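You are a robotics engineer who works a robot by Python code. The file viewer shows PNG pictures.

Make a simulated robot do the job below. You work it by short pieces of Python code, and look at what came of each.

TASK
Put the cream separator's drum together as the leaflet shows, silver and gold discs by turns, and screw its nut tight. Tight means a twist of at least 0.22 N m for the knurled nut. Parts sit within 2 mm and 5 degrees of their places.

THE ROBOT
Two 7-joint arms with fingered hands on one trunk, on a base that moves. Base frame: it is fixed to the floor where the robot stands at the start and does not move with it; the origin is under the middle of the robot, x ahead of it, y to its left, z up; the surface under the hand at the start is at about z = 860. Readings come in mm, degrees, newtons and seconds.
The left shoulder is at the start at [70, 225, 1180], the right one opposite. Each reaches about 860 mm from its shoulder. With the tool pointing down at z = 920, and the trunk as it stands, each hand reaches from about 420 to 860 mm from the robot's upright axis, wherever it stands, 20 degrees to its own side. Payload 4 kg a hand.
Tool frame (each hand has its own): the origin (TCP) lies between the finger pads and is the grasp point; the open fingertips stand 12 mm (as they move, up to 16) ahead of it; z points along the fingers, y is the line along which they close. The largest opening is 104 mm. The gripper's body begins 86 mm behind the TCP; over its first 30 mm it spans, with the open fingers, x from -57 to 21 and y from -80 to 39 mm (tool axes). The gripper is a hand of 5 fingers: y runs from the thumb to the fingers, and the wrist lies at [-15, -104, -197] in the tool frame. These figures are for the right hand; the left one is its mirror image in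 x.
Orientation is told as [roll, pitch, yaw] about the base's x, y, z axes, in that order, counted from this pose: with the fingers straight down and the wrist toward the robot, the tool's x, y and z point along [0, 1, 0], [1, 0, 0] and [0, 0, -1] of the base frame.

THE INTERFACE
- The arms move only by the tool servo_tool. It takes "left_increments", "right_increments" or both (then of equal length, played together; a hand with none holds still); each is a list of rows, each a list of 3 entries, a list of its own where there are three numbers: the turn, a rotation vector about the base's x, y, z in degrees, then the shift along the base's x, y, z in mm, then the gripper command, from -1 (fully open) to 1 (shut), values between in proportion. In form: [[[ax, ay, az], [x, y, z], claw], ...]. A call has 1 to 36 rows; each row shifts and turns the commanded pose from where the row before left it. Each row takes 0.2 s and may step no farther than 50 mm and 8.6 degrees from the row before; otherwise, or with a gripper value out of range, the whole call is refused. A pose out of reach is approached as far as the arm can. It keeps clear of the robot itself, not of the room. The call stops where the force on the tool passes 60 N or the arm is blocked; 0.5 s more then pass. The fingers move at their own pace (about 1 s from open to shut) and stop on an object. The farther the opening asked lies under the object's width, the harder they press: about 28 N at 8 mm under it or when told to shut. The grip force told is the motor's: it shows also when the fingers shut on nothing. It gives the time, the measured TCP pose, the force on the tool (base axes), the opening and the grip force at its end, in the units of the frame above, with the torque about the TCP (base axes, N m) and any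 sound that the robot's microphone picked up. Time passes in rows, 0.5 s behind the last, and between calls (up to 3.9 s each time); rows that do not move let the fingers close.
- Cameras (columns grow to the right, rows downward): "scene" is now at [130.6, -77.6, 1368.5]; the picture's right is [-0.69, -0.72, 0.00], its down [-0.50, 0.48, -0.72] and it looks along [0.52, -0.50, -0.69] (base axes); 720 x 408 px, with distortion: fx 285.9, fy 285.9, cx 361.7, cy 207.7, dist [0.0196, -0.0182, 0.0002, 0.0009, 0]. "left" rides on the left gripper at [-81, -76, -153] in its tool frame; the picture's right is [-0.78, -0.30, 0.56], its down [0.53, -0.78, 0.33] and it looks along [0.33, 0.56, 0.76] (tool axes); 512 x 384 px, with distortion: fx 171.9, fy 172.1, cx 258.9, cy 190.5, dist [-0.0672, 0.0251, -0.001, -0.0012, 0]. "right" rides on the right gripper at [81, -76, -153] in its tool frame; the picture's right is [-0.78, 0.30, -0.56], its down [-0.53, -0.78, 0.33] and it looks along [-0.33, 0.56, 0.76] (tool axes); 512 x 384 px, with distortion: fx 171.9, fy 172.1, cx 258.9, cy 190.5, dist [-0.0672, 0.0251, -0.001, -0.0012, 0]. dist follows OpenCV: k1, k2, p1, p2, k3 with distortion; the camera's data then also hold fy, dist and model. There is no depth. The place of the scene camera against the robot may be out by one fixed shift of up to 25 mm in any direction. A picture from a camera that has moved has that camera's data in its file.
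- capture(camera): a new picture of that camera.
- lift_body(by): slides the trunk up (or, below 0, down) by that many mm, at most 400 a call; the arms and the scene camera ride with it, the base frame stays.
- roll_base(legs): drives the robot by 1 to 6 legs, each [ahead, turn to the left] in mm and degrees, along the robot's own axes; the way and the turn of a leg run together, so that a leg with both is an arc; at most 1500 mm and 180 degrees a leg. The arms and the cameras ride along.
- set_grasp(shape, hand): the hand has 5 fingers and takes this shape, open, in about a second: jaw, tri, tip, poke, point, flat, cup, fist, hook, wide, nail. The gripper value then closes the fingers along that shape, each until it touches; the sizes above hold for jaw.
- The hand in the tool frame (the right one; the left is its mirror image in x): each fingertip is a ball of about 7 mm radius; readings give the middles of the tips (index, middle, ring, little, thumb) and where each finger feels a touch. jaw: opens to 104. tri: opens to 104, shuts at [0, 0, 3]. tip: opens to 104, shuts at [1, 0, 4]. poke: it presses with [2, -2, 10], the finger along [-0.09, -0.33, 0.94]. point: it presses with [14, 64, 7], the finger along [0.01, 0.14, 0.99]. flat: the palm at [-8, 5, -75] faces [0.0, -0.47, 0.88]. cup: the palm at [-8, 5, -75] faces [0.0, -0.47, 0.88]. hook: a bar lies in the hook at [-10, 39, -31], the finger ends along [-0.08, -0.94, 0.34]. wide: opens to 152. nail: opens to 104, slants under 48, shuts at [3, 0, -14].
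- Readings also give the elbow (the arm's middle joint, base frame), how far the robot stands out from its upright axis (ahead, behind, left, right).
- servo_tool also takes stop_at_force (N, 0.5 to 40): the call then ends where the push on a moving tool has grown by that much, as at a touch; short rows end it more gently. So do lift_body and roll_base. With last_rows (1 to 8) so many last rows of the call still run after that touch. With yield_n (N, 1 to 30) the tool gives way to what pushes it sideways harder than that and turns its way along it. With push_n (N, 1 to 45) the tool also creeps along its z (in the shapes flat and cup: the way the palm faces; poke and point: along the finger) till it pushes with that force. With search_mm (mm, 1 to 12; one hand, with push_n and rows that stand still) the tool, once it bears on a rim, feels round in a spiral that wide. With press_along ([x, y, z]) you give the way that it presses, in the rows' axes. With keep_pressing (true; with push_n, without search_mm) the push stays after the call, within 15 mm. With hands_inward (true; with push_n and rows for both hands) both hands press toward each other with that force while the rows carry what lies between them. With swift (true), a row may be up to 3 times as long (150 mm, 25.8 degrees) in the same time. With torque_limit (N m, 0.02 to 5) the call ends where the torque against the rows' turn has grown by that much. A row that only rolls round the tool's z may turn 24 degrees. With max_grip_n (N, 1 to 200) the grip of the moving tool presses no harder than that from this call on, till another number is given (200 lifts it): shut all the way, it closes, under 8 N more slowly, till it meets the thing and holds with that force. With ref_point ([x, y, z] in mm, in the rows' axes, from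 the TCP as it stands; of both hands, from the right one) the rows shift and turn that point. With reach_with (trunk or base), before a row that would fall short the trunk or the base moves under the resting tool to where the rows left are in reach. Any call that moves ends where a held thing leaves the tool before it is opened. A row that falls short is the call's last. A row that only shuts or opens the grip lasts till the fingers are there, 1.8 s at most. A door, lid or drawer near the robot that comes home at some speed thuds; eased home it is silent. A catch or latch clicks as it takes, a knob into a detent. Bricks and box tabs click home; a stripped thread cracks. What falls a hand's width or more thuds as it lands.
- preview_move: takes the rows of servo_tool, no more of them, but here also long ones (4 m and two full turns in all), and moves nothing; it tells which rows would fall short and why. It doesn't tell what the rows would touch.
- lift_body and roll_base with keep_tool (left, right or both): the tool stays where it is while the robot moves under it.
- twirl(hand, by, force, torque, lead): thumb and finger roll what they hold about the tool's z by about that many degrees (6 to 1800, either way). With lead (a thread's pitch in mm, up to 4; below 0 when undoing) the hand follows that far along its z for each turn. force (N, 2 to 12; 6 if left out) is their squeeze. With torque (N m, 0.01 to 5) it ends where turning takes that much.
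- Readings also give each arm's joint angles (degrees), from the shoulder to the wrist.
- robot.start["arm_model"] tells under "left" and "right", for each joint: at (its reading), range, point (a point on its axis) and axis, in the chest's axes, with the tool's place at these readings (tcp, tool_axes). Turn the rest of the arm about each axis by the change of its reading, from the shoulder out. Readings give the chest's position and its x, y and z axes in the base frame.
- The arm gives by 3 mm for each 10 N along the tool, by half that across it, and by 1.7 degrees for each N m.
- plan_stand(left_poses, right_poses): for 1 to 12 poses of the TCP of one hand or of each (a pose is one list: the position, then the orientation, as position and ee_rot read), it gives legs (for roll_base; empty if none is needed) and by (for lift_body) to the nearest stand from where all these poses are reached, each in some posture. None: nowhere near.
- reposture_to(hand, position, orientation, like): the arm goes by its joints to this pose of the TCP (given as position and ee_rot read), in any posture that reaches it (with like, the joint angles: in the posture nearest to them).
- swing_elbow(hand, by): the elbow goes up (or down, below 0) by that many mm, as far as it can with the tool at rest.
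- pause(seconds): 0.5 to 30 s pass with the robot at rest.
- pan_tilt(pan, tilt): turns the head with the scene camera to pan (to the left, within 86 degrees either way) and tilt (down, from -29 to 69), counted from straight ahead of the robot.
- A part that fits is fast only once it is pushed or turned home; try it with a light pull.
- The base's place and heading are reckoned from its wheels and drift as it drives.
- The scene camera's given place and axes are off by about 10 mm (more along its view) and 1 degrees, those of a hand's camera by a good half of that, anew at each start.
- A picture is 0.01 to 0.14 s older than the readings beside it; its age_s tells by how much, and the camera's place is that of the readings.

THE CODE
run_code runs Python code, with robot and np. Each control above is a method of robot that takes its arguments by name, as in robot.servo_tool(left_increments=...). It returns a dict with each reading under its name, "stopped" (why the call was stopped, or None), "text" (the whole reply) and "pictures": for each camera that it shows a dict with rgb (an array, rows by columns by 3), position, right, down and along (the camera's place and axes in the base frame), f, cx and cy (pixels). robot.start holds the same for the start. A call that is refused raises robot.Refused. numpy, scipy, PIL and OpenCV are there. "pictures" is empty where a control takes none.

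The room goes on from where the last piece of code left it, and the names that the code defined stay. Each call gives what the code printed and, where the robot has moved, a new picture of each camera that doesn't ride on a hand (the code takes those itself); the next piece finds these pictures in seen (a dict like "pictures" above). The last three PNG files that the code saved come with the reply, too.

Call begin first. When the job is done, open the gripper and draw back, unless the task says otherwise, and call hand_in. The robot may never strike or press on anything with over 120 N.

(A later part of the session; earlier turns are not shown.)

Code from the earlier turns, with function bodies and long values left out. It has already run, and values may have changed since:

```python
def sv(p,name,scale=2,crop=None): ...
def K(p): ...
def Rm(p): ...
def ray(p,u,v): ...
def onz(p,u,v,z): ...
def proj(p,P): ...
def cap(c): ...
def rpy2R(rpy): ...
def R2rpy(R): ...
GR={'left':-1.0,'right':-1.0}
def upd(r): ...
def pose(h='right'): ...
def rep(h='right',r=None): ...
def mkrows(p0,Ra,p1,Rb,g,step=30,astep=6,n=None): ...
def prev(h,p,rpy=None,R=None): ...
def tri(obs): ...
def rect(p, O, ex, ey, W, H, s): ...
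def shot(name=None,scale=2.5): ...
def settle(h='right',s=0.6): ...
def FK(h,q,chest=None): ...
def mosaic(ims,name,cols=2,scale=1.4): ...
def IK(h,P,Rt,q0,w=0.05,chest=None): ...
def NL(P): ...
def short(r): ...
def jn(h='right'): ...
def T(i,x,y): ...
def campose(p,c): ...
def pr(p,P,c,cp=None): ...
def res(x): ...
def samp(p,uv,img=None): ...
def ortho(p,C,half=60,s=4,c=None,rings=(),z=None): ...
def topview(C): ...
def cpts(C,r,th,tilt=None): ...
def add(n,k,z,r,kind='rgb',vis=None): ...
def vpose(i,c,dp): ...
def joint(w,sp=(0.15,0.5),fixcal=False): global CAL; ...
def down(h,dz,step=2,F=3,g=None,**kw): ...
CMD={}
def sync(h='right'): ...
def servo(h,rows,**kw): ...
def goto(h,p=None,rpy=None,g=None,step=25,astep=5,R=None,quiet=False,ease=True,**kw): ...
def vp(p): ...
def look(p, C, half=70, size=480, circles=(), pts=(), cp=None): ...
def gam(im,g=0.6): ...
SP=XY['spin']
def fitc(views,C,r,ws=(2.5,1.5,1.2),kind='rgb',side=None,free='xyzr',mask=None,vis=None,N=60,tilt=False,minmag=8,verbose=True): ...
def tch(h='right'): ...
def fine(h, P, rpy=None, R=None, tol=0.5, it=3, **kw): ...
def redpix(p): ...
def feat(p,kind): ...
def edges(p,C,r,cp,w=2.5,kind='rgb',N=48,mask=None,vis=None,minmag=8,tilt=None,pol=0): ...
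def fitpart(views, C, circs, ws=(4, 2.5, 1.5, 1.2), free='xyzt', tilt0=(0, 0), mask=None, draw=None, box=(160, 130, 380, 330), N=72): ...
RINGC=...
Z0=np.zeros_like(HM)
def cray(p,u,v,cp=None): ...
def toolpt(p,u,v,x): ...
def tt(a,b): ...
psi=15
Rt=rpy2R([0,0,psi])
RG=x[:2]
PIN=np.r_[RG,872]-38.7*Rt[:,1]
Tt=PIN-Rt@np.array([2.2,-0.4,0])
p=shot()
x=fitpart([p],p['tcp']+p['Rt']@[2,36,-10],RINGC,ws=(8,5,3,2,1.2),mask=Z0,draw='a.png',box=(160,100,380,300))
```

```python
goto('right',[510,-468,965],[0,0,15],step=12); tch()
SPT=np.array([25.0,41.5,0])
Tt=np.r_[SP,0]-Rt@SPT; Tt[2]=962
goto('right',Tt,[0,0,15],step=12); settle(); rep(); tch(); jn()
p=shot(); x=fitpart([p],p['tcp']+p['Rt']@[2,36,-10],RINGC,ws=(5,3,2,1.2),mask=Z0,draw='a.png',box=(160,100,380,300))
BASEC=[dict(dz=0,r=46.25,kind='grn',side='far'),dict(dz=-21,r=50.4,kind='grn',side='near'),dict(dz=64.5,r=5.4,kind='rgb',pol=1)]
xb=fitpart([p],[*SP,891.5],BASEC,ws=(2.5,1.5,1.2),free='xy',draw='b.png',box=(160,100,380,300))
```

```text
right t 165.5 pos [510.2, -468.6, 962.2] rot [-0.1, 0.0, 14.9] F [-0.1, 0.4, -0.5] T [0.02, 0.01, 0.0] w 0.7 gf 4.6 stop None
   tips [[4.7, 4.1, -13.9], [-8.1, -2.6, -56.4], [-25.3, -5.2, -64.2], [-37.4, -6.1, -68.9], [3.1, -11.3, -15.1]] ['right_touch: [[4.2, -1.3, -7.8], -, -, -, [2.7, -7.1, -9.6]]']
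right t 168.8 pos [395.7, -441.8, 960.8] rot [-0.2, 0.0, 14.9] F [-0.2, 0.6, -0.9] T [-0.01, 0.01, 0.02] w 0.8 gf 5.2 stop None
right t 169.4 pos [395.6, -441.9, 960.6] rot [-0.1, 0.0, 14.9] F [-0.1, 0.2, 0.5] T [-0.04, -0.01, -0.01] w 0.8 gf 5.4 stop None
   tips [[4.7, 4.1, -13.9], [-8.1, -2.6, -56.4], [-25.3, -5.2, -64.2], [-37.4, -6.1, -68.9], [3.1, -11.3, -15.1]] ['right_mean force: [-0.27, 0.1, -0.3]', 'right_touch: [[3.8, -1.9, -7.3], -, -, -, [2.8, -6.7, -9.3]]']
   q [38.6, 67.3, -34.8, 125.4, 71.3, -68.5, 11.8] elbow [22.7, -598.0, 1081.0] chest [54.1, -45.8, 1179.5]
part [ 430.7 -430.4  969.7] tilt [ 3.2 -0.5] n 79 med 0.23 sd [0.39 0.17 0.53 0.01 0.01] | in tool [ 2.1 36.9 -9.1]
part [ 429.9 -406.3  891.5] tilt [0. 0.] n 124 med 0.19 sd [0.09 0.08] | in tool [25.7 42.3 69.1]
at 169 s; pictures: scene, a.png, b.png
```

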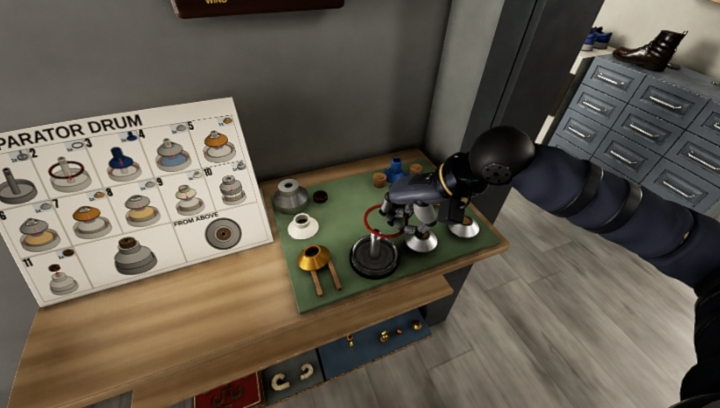

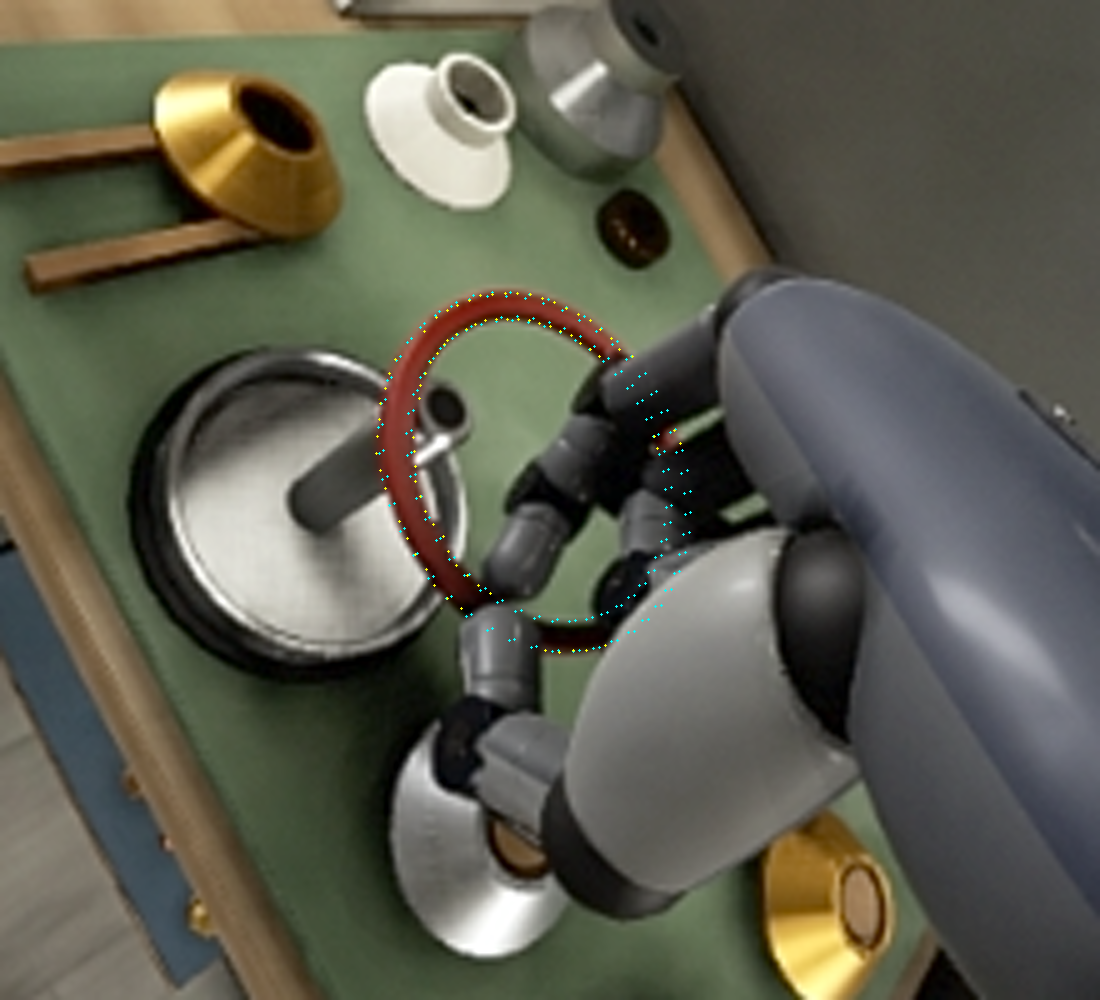

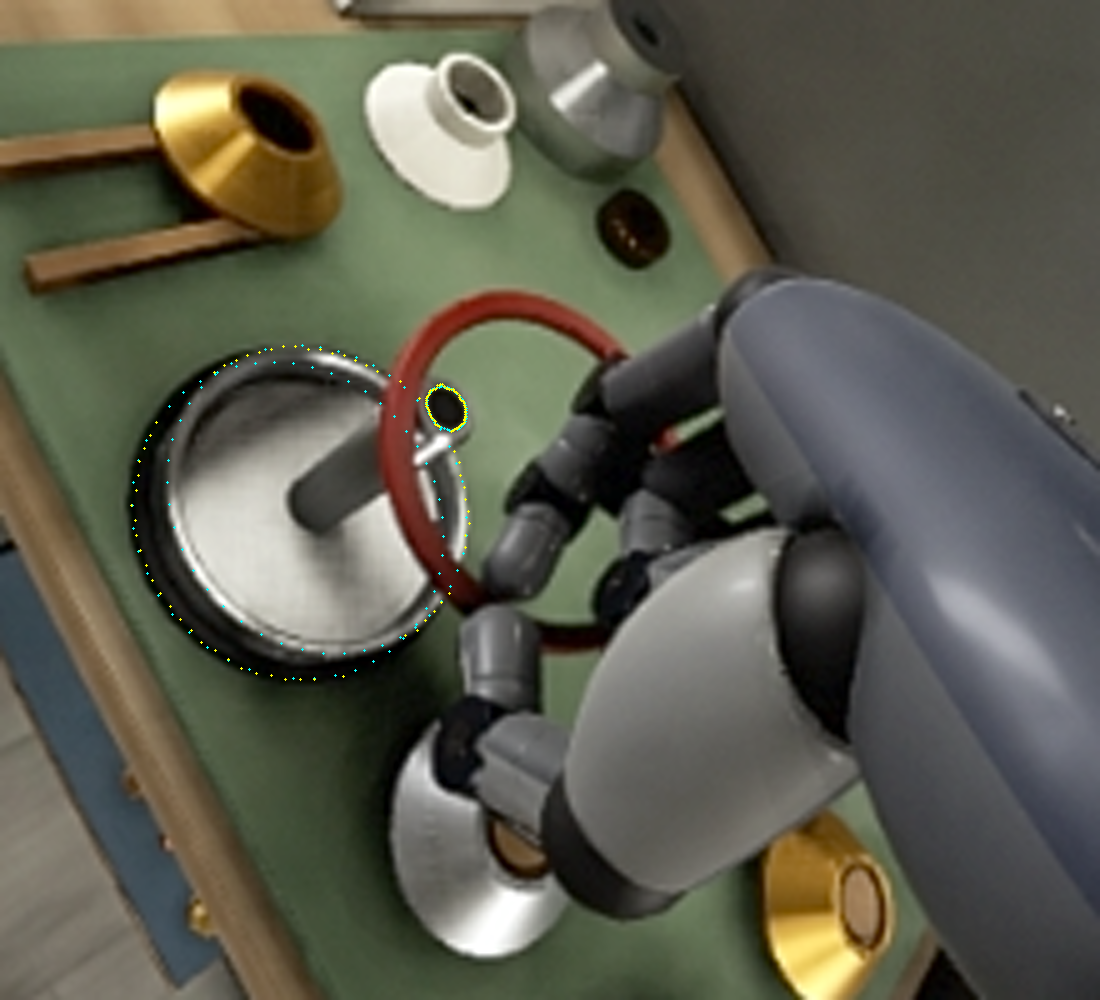

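```python
r=servo('right',[[[0,0,0],(Rt[:,0]*0.5+[0,0,-1]).tolist(),1]]*2)
r=down('right',35,step=3.5,F=2); tch()
p=shot(); x=fitpart([p],p['tcp']+p['Rt']@[2,36,-10],RINGC,ws=(5,3,2,1.2),mask=Z0,draw='a.png',box=(160,100,380,300))
xb=fitpart([p],[*SP,891.5],BASEC,ws=(2.5,1.5,1.2),free='xy')
```

```text
right t 172.6 pos [396.6, -440.5, 921.5] rot [-0.2, 0.1, 14.9] F [-0.2, -0.3, 0.3] T [0.0, 0.0, -0.03] w 0.8 gf 5.0 stop None
   tips [[4.7, 4.1, -13.9], [-8.1, -2.6, -56.4], [-25.3, -5.2, -64.2], [-37.4, -6.1, -68.9], [3.1, -11.3, -15.1]] ['right_touch: [[4.3, -0.9, -8.0], -, -, -, [3.0, -6.8, -7.7]]']
part [ 431.  -429.4  930.3] tilt [ 3.6 -0.5] n 64 med 0.16 sd [0.35 0.14 0.46 0.01 0.01] | in tool [ 1.8 36.1 -8.9]
part [ 429.7 -405.8  891.5] tilt [0. 0.] n 44 med 0.27 sd [0.14 0.18] | in tool [25.1 41.  29.8]
at 173 s; pictures: scene, a.png
```

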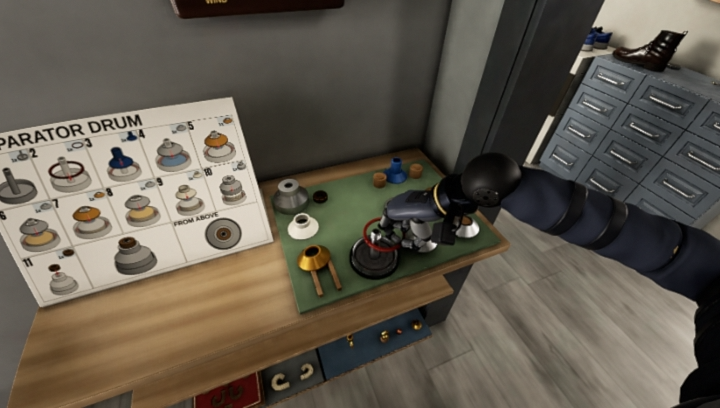

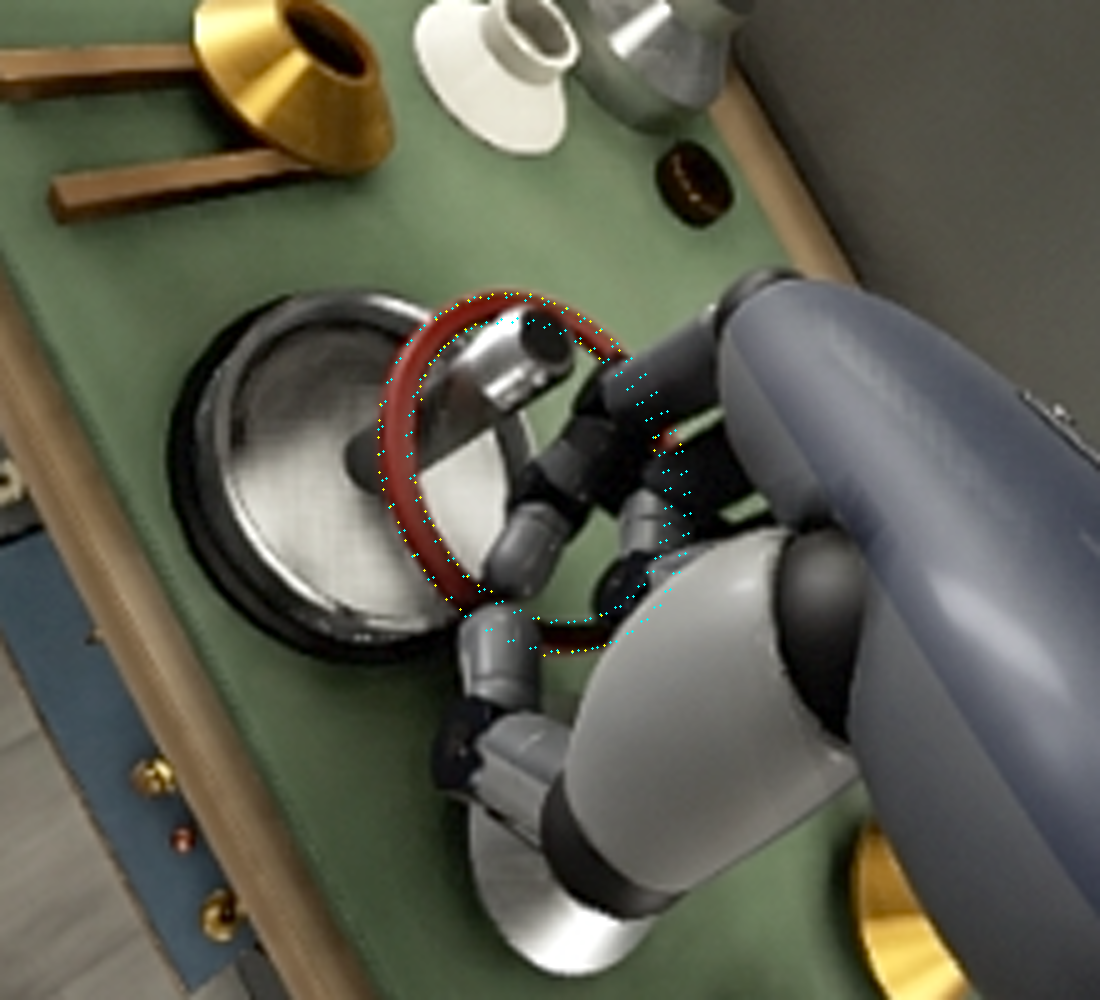

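```python
r=down('right',26,step=3,F=2); tch()
if not r['stopped']:
    r=down('right',11,step=1,F=1.5); tch()
settle(); rep(); tch()
p=shot(); x=fitpart([p],p['tcp']+p['Rt']@[2,36,-10],RINGC,ws=(5,3,2,1.2),mask=Z0,draw='a.png',box=(160,100,380,300))
```

```text
right t 174.8 pos [395.2, -441.0, 895.5] rot [-0.1, 0.0, 14.9] F [0.3, 0.2, -1.6] T [0.01, 0.01, 0.02] w 0.3 gf 5.4 stop None
   tips [[4.0, 4.8, -13.1], [-8.1, -2.6, -56.4], [-25.3, -5.2, -64.2], [-37.4, -6.1, -68.9], [3.1, -11.3, -15.1]] ['right_touch: [[1.4, 0.6, -8.5], -, -, -, [-0.2, -6.5, -7.6]]']
right t 177.5 pos [395.0, -438.1, 887.4] rot [-0.1, 0.0, 14.9] F [-0.5, -1.5, 0.3] T [0.03, -0.03, -0.01] w 0.3 gf 4.7 stop None
   tips [[4.0, 4.8, -13.1], [-8.1, -2.6, -56.4], [-25.3, -5.2, -64.2], [-37.4, -6.1, -68.9], [3.1, -11.3, -15.1]] ['right_touch: [[1.8, -0.9, -8.6], -, -, -, [1.1, -7.3, -7.3]]']
right t 178.1 pos [394.9, -438.1, 887.4] rot [-0.1, 0.0, 14.9] F [0.8, -0.7, 0.6] T [0.01, 0.01, 0.0] w 0.3 gf 5.0 stop None
   tips [[4.0, 4.8, -13.1], [-8.1, -2.6, -56.4], [-25.3, -5.2, -64.2], [-37.4, -6.1, -68.9], [3.1, -11.3, -15.1]] ['right_mean force: [0.02, -0.25, 1.06]', 'right_touch: [[3.0, -1.5, -8.8], -, -, -, [1.2, -7.1, -8.3]]']
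part [ 430.8 -430.5  895. ] tilt [ 0.3 -0.6] n 55 med 0.26 sd [0.51 0.17 0.64 0.01 0.01] | in tool [-1.9 36.7 -7.6]
at 178 s; pictures: scene, a.png
```

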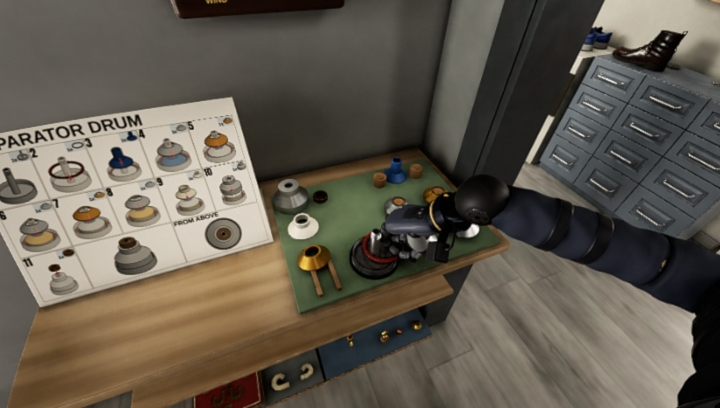

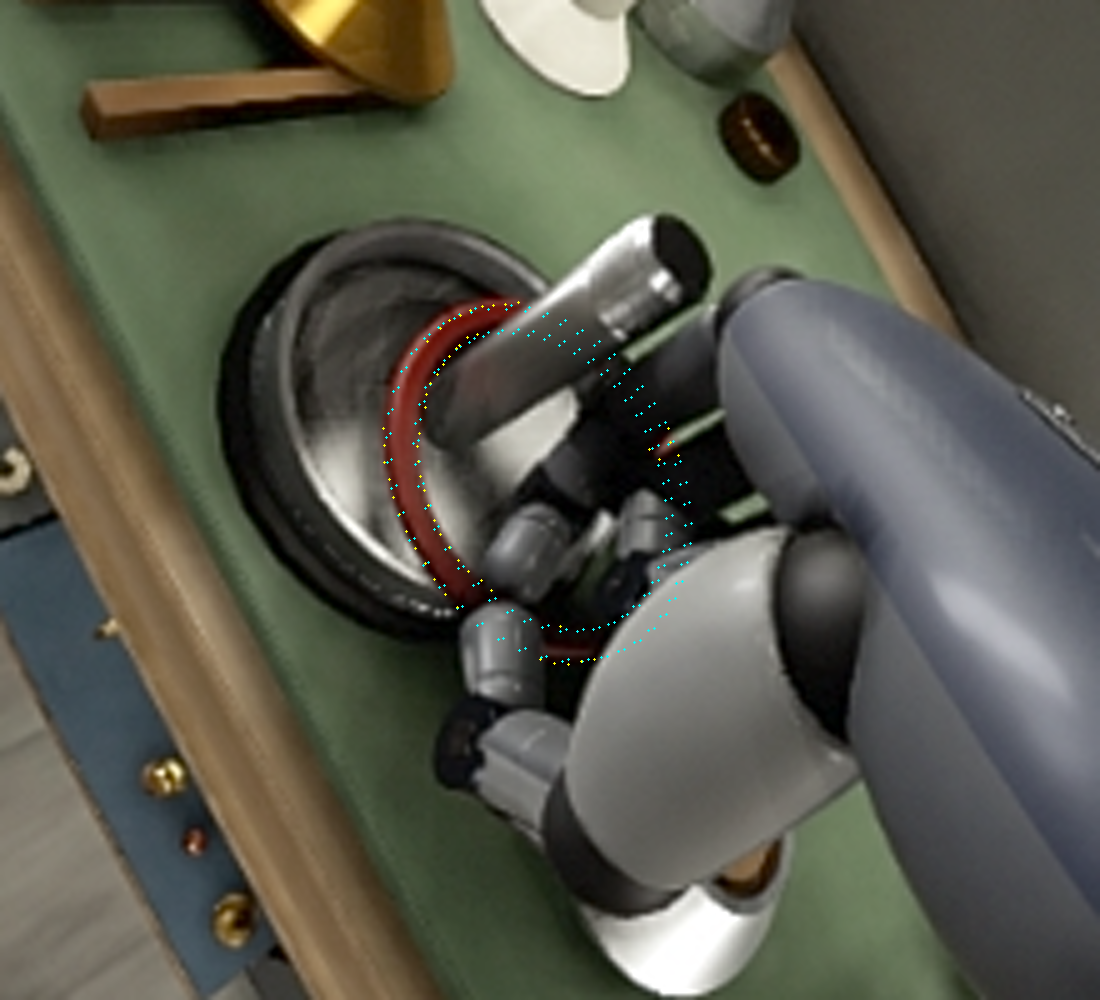

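```python
r=servo('right',[[[0,0,0],[0,0,0],0.72]]*3); rep(); tch()
r=servo('right',[[[0,0,0],(-Rt[:,0]*0.4+[0,0,2]).tolist(),0.72]]*5,stop_at_force=3); rep(); tch()
p=shot(); x=fitpart([p],[430.8,-430.5,895],RINGC,ws=(5,3,2,1.2),mask=Z0,draw='a.png',box=(160,100,380,300))
```

```text
right t 179.8 pos [394.8, -438.3, 886.9] rot [-0.1, 0.0, 14.9] F [-0.4, -0.5, -0.5] T [0.03, 0.03, 0.01] w 15.0 gf 0.0 stop None
   tips [[2.6, 14.7, -13.4], [-8.6, -4.7, -46.5], [-24.9, -6.1, -55.9], [-35.8, -7.1, -63.1], [3.1, -16.3, -15.0]] ['right_mean force: [-0.05, -0.02, 0.33]', 'right_touch: [[15.8, 36.9, -65.8], -, -, -, -]']
right t 181.1 pos [396.3, -442.4, 896.3] rot [-0.1, 0.0, 14.9] F [-1.2, -0.2, -0.1] T [0.0, 0.03, 0.0] w 14.7 gf 0.0 stop None
   tips [[3.2, 15.2, -13.5], [-8.6, -4.7, -46.5], [-25.9, -6.0, -55.8], [-36.6, -8.3, -61.8], [3.0, -15.2, -14.9]] []
part [ 431.6 -430.2  892.4] tilt [ 1.5 -1.4] n 58 med 0.19 sd [0.5  0.17 0.63 0.01 0.01] | in tool [ 2.7 37.3  3.9]
at 181 s; pictures: scene, a.png
```

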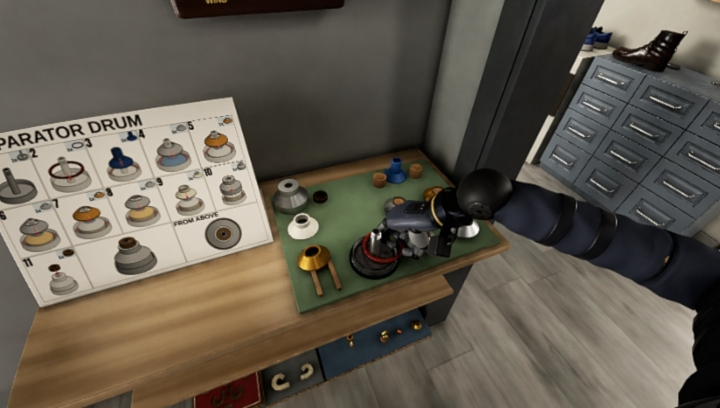

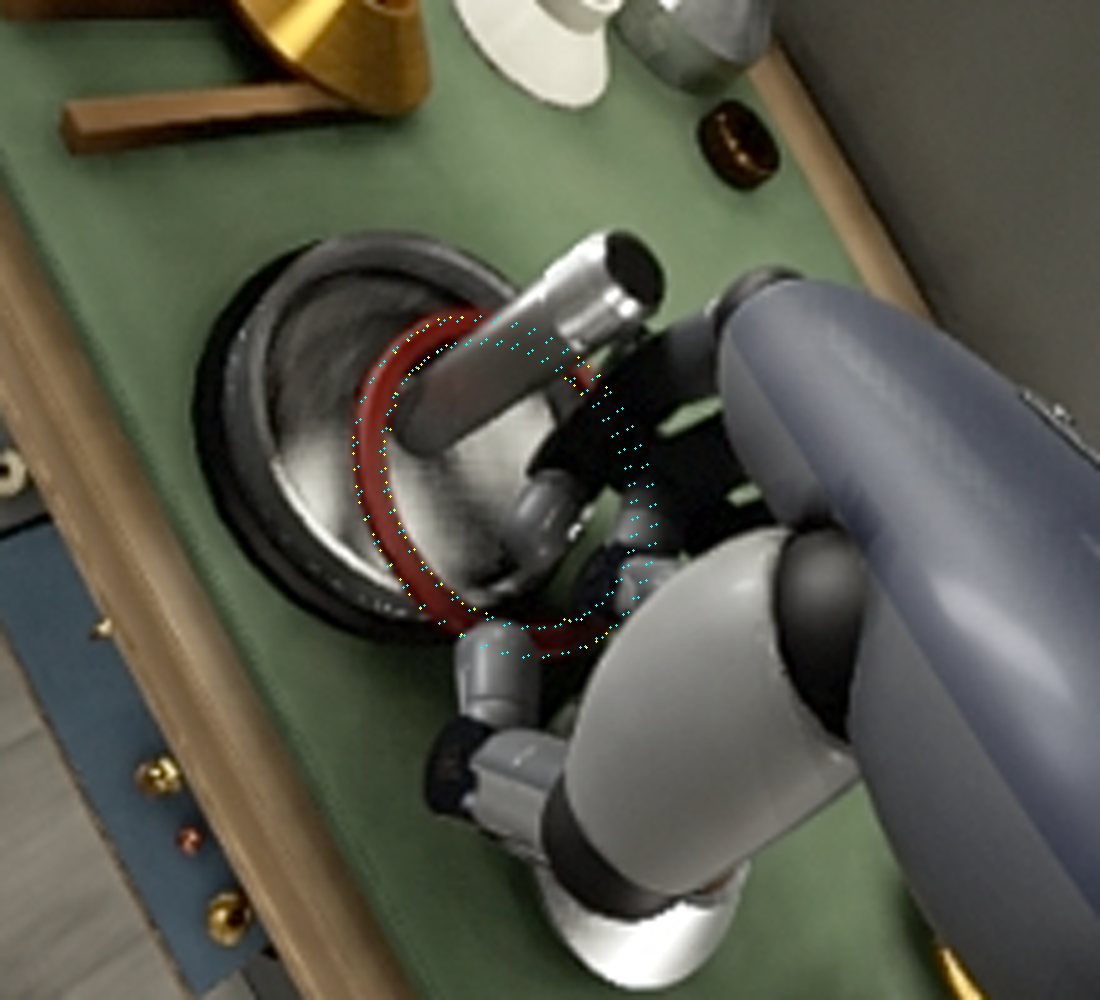

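```python
P0=CMD['right'][0]
goto('right',P0+[2,-8,25],step=6); goto('right',[430,-490,960],[0,0,5],step=15)
r=upd(robot.set_grasp(shape='tip',hand='right')); GR['right']=-1
r=servo('right',[[[0,0,0],[0,0,0],0.9]]*2); settle(); rep(); tch()
p=shot(); x=fitpart([p],[431,-430.5,894],RINGC,ws=(3,2,1.2),mask=Z0,draw='a.png',box=(130,130,350,330))
xb=fitpart([p],[*SP,891.5],BASEC,ws=(2.5,1.5,1.2),free='xy')
x=fitpart([p],[431,-430.5,894.5],RINGC,ws=(3,2,1.2),mask=Z0,free='xy'); print(x[:2]-xb[:2])
```

```text
right t 183.2 pos [397.2, -450.2, 921.1] rot [-0.2, 0.0, 14.9] F [0.4, 0.4, 0.3] T [0.0, 0.01, 0.01] w 14.7 gf 0.1 stop None
right t 185.3 pos [429.9, -489.4, 958.2] rot [-0.3, -0.1, 5.0] F [-0.2, -0.1, -0.5] T [0.03, 0.01, 0.02] w 14.7 gf 0.1 stop None
right t 189.0 pos [431.0, -490.3, 959.1] rot [-0.3, -0.1, 5.0] F [0.2, 0.2, 0.4] T [-0.01, 0.03, 0.01] w 3.9 gf 0.2 stop None
   tips [[1.0, 9.5, 4.5], [-8.5, -4.0, -46.7], [-24.8, -7.5, -54.4], [-36.7, -9.3, -61.2], [-0.5, -11.1, 3.3]] ['right_mean force: [0.48, -0.21, 0.09]']
part [ 427.4 -430.5  895.6] tilt [1.5 3.3] n 95 med 0.21 sd [0.16 0.13 0.59 0.01 0.02] | in tool [60.2  1.5 63.2]
part [ 428.5 -405.6  891.5] tilt [0. 0.] n 97 med 0.12 sd [0.06 0.06] | in tool [85.   4.8 67.2]
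part [ 428.  -430.1  894.5] tilt [0. 0.] n 91 med 0.33 sd [0.11 0.1 ] | in tool [60.6  2.2 64.3]
[ -0.43466719 -24.54121039]
at 189 s; pictures: scene, a.png
```

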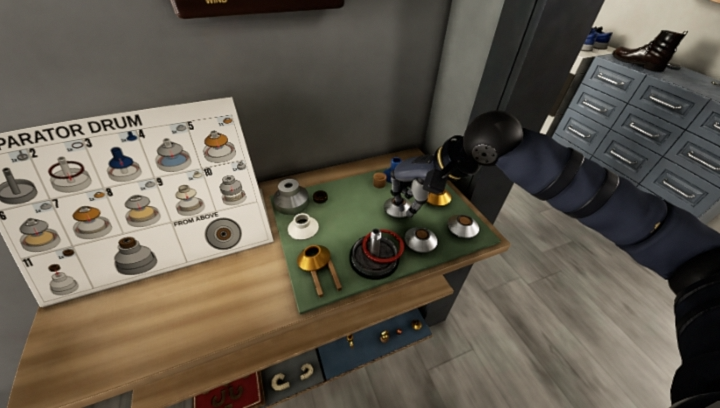

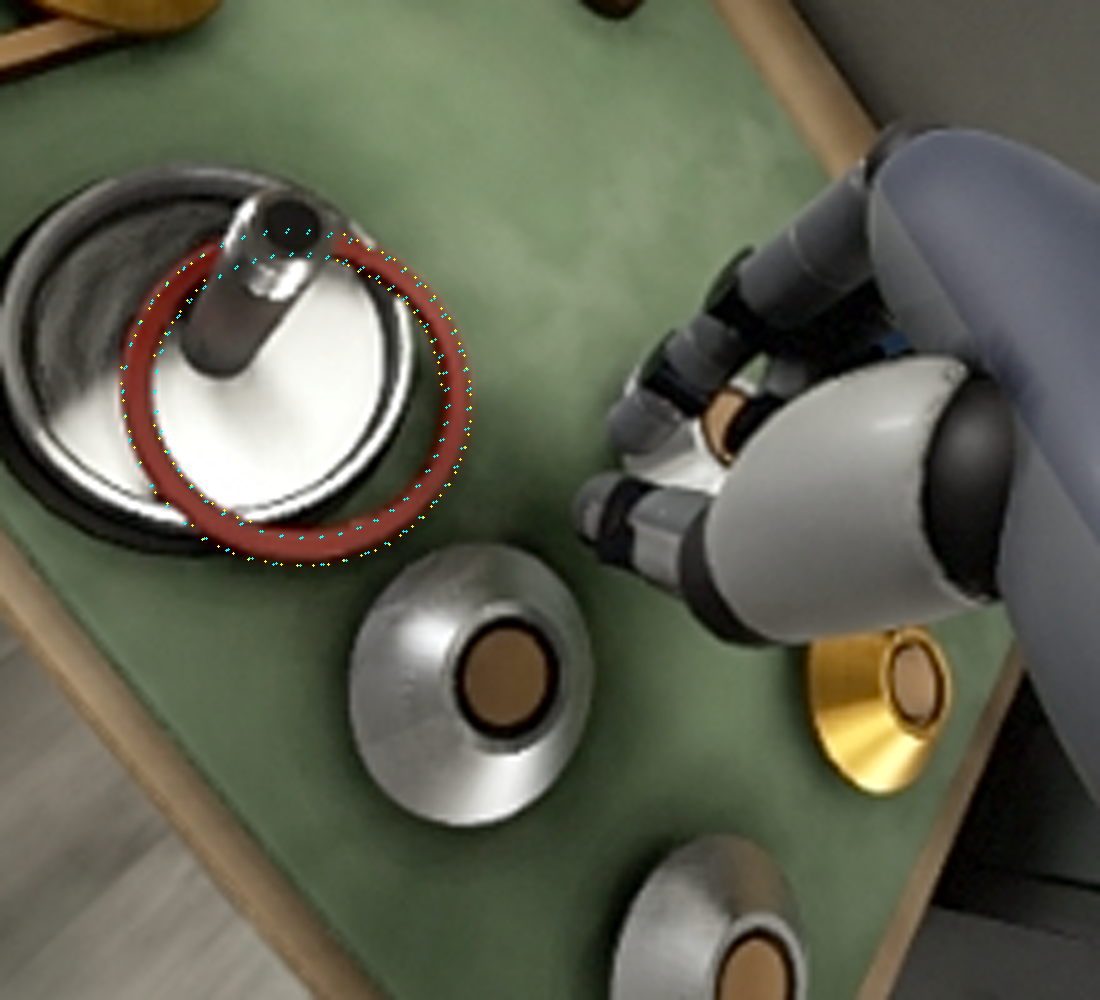

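```python
goto('right',[430.3,-481.5,915],[0,0,0],step=12)
r=down('right',14,step=2,F=2); tch()
p=shot(); x=fitpart([p],[429,-430.5,894.5],RINGC,ws=(3,2,1.2),mask=Z0,free='xy',draw='a.png',box=(130,130,350,330))
if not r['stopped']:
    r=servo('right',[[[0,0,0],[0,1.5,0],0.9]]*11,stop_at_force=2.5); rep(); tch()
    p=shot(); x=fitpart([p],[429,-418,894.5],RINGC,ws=(6,3,2,1.2),mask=Z0,draw='b.png',box=(130,130,350,330))
```

```text
right t 191.3 pos [429.2, -482.3, 912.8] rot [-0.2, 0.2, -0.2] F [0.4, -1.2, 0.0] T [-0.03, -0.04, -0.02] w 3.9 gf 0.1 stop None
right t 193.2 pos [430.5, -481.9, 899.2] rot [-0.2, 0.2, -0.3] F [0.3, 0.7, -0.1] T [-0.02, 0.02, 0.02] w 3.9 gf 0.1 stop None
   tips [[1.0, 9.5, 4.5], [-8.5, -4.0, -46.7], [-24.8, -7.5, -54.4], [-36.7, -9.3, -61.2], [0.3, -10.0, 2.2]] []
part [ 428.9 -429.5  894.5] tilt [0. 0.] n 96 med 0.3 sd [0.07 0.08] | in tool [52.4 -1.9  4.5]
right t 195.9 pos [429.4, -465.6, 899.3] rot [-0.2, 0.2, -0.3] F [1.4, 0.6, -0.6] T [0.0, 0.03, 0.0] w 3.9 gf 0.1 stop None
   tips [[1.0, 9.5, 4.5], [-8.5, -4.0, -46.7], [-24.8, -7.5, -54.4], [-36.7, -9.3, -61.2], [0.3, -10.0, 2.2]] []
part [ 431.1 -417.2  887. ] tilt [  5.4 -12.9] n 99 med 0.17 sd [0.16 0.1  0.41 0.01 0.01] | in tool [48.4  1.5 12.2]
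at 196 s; pictures: scene, a.png, b.png
```

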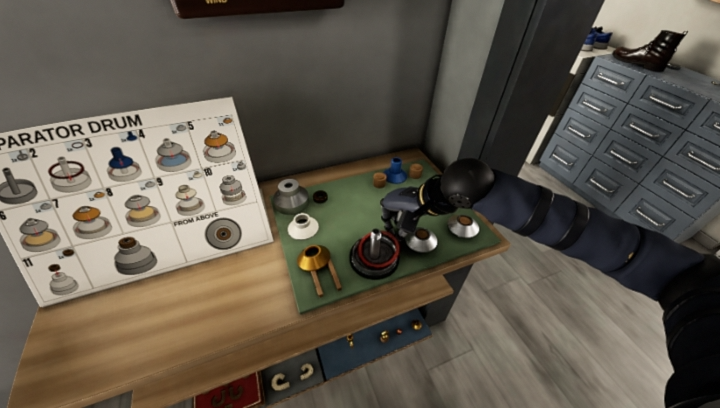

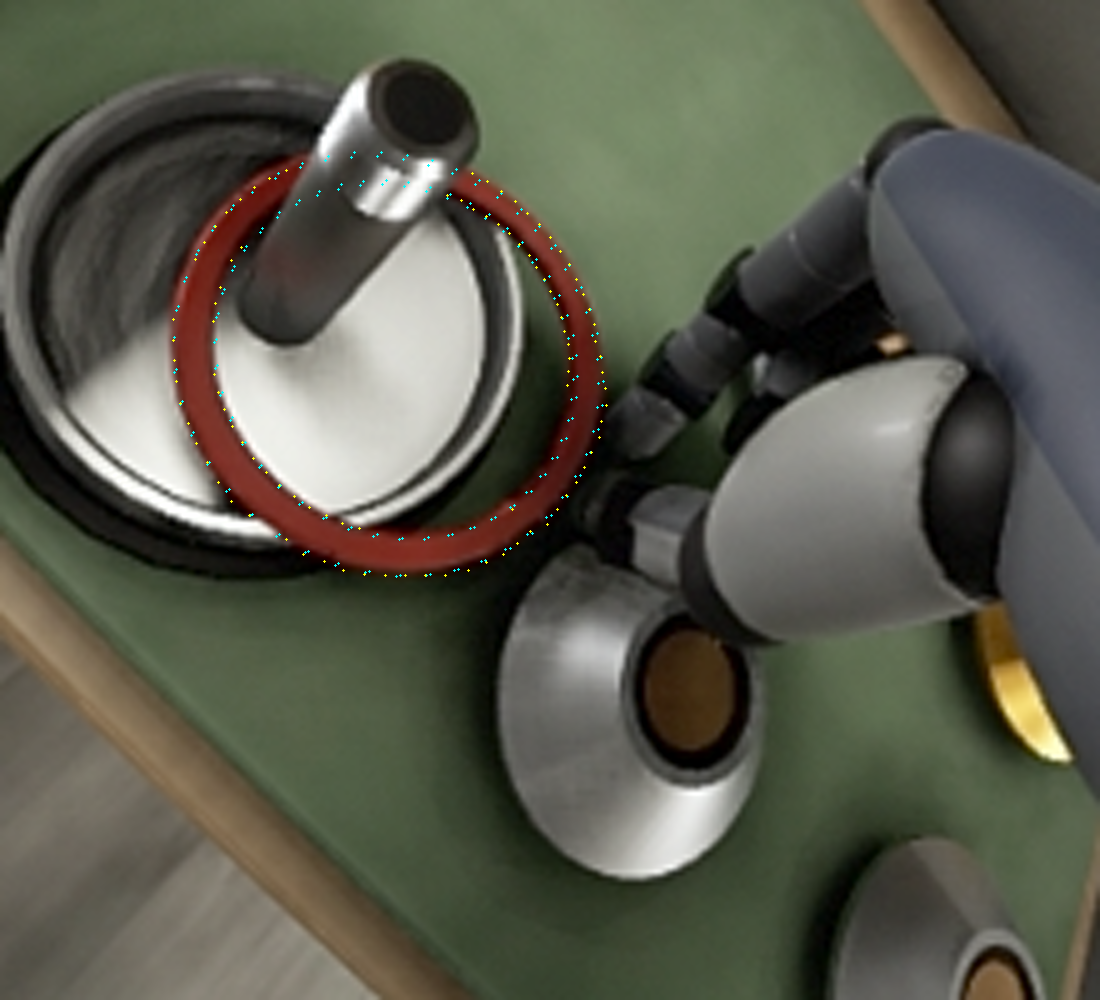

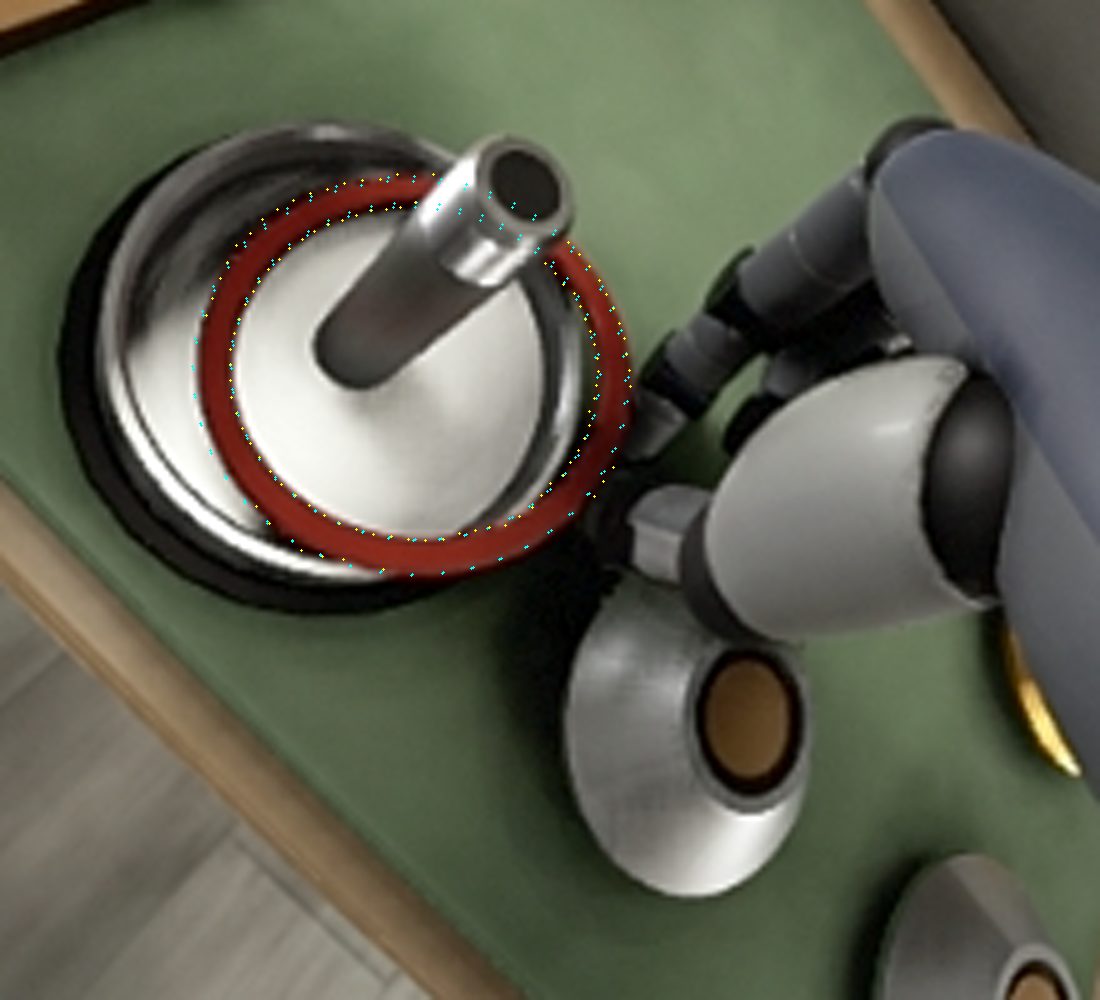

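```python
r=servo('right',[[[0,0,0],[0.3,-0.5,1.7],0.9]]*3); rep()
r=servo('right',[[[0,0,0],[0,1.3,0],0.9]]*7,stop_at_force=2); rep(); tch()
p=shot(); x=fitpart([p],[430,-410,887],RINGC,ws=(6,3,2,1.2),mask=Z0,draw='a.png',box=(130,130,350,330),tilt0=(0,-0.2))
```

```text
right t 196.8 pos [430.7, -467.3, 904.5] rot [-0.2, 0.2, -0.3] F [0.2, -0.1, 0.2] T [0.0, 0.02, -0.01] w 3.9 gf 0.0 stop None
right t 198.7 pos [428.5, -456.6, 903.3] rot [-0.2, 0.2, -0.3] F [-0.7, -0.3, 0.2] T [0.0, 0.0, 0.02] w 3.9 gf 0.0 stop None
   tips [[1.0, 9.5, 4.5], [-8.5, -4.0, -46.7], [-24.8, -7.5, -54.4], [-36.7, -9.3, -61.2], [0.3, -10.0, 2.2]] []
part [ 429.2 -408.3  889.1] tilt [ 3.9 -8.5] n 103 med 0.2 sd [0.13 0.1  0.38 0.01 0.01] | in tool [48.4  0.5 14. ]
at 199 s; pictures: scene, a.png
```

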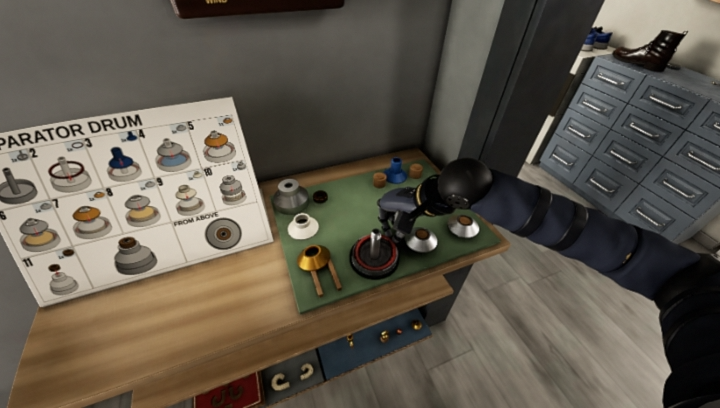

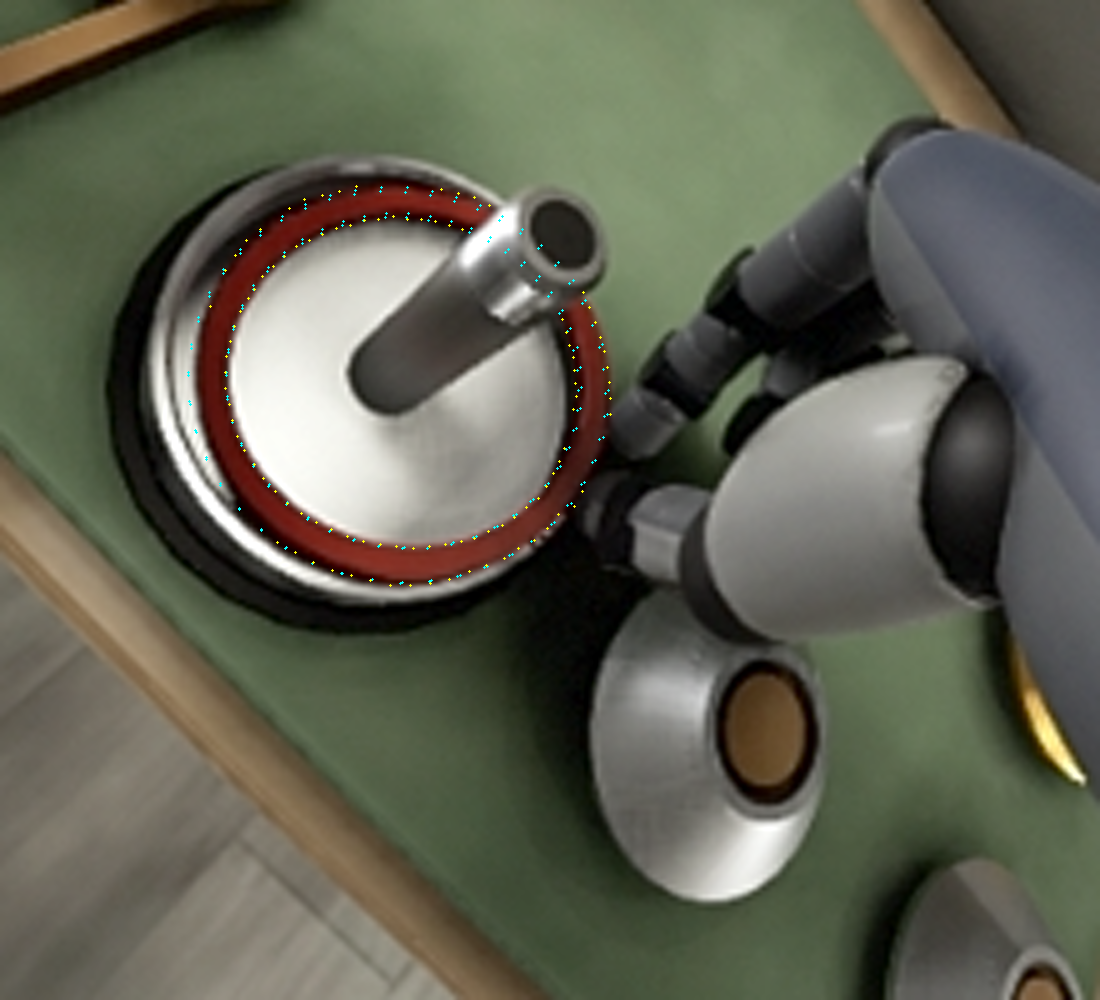

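```python
r=servo('right',[[[0,0,0],[0.2,0.8,0],0.9]]*5,stop_at_force=2); rep(); tch()
p=shot(); x=fitpart([p],[429,-406,885],RINGC,ws=(6,3,2,1.2),mask=Z0,draw='a.png',box=(130,130,350,330),tilt0=(0,-0.05))
```

```text
right t 200.1 pos [431.7, -454.9, 902.9] rot [-0.2, 0.2, -0.3] F [0.1, -0.3, -0.4] T [0.05, 0.0, 0.04] w 3.9 gf 0.2 stop None
   tips [[1.0, 9.5, 4.5], [-8.5, -4.0, -46.7], [-24.8, -7.5, -54.4], [-36.7, -9.3, -61.2], [0.3, -10.0, 2.2]] []
part [ 429.8 -407.6  888.9] tilt [ 0.9 -3.1] n 107 med 0.24 sd [0.1  0.11 0.31 0.01 0.01] | in tool [47.3 -2.1 13.9]
at 200 s; pictures: scene, a.png
```

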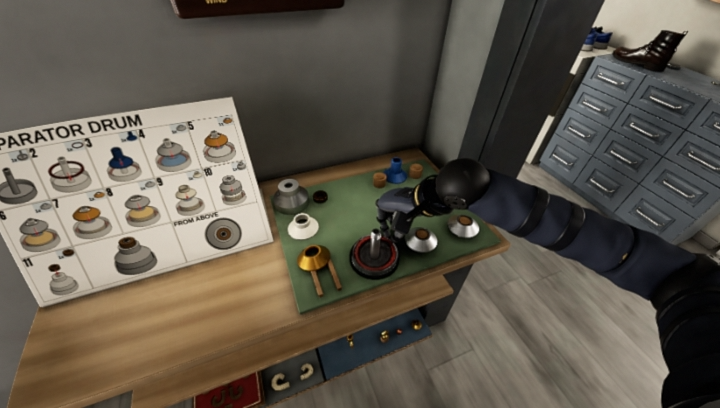

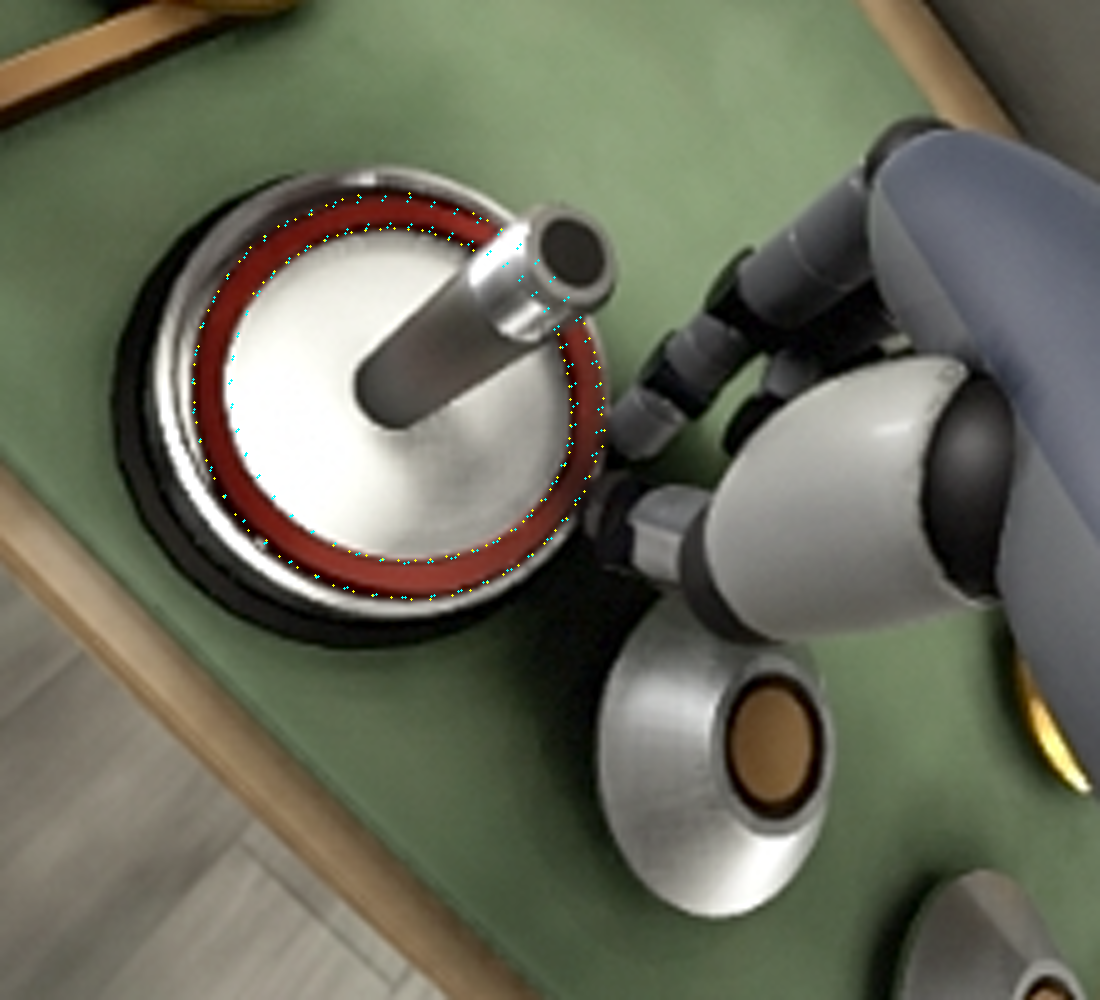

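```python
r=servo('right',[[[0,0,0],[0,0.8,-0.2],0.9]]*4,stop_at_force=2); rep(); tch()
pa=shot()
goto('right',CMD['right'][0]+[0,-4,25],step=8); settle(); pb=shot()
goto('right',[500,-460,930],[0,0,0],step=15); settle(); pc=shot()
for p in (pa,pb,pc):
    xb=fitpart([p],[*SP,891.5],BASEC,ws=(2.5,1.5,1.2),free='xyz',mask=Z0)
    x=fitpart([p],[429,-406,885],RINGC,ws=(5,3,2,1.2),mask=Z0,tilt0=(0,-0.05))
mosaic([gam(look(p,[*SP,888],55,520,[([*SP,882],35.5)])) for p in (pa,pb,pc)],'a.png',3,1)
```

```text
right t 201.6 pos [432.3, -451.7, 904.1] rot [-0.2, 0.2, -0.2] F [0.7, -0.1, 0.4] T [-0.01, -0.02, -0.03] w 6.2 gf 0.0 stop stopped in row 4 (right hand): the force on the tool changed by as much as was asked; the commanded pose now lies on the row's line, as far along as the tool got
   tips [[1.0, 9.5, 4.5], [-8.5, -4.0, -46.7], [-24.8, -7.5, -54.4], [-36.7, -9.3, -61.2], [0.2, -10.6, 3.4]] ['right_touch: [-, -, -, -, [2.6, -12.6, 12.1]]']
right t 203.6 pos [432.7, -456.5, 927.5] rot [-0.2, 0.2, -0.3] F [-0.1, -1.4, 0.0] T [-0.01, 0.0, 0.02] w 3.1 gf 0.0 stop None
right t 206.5 pos [499.3, -462.3, 929.4] rot [-0.2, 0.2, -0.3] F [-1.8, -0.1, 0.2] T [0.0, 0.01, 0.0] w 3.1 gf 0.1 stop None
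part [ 430.6 -404.8  891.6] tilt [0. 0.] n 110 med 0.13 sd [0.15 0.07 0.21] | in tool [47.  -1.8 12.4]
part [ 430.  -405.3  884.4] tilt [1.9 0.3] n 104 med 0.14 sd [0.14 0.09 0.36 0.01 0.01] | in tool [46.4 -2.4 19.5]
part [ 428.9 -403.1  892.4] tilt [0. 0.] n 121 med 0.12 sd [0.15 0.07 0.27] | in tool [53.5 -4.2 34.9]
part [ 428.2 -403.5  886.2] tilt [ 2.  -0.3] n 102 med 0.18 sd [0.15 0.11 0.51 0.01 0.01] | in tool [53.1 -4.8 41.1]
part [ 430.3 -404.5  894. ] tilt [0. 0.] n 113 med 0.28 sd [0.05 0.08 0.26] | in tool [ 57.5 -69.2  35.5]
part [ 432.  -406.7  885.4] tilt [-5.8  6. ] n 114 med 0.17 sd [0.26 0.2  0.33 0.03 0.02] | in tool [ 55.3 -67.4  44.1]
at 207 s; pictures: scene, a.png
```

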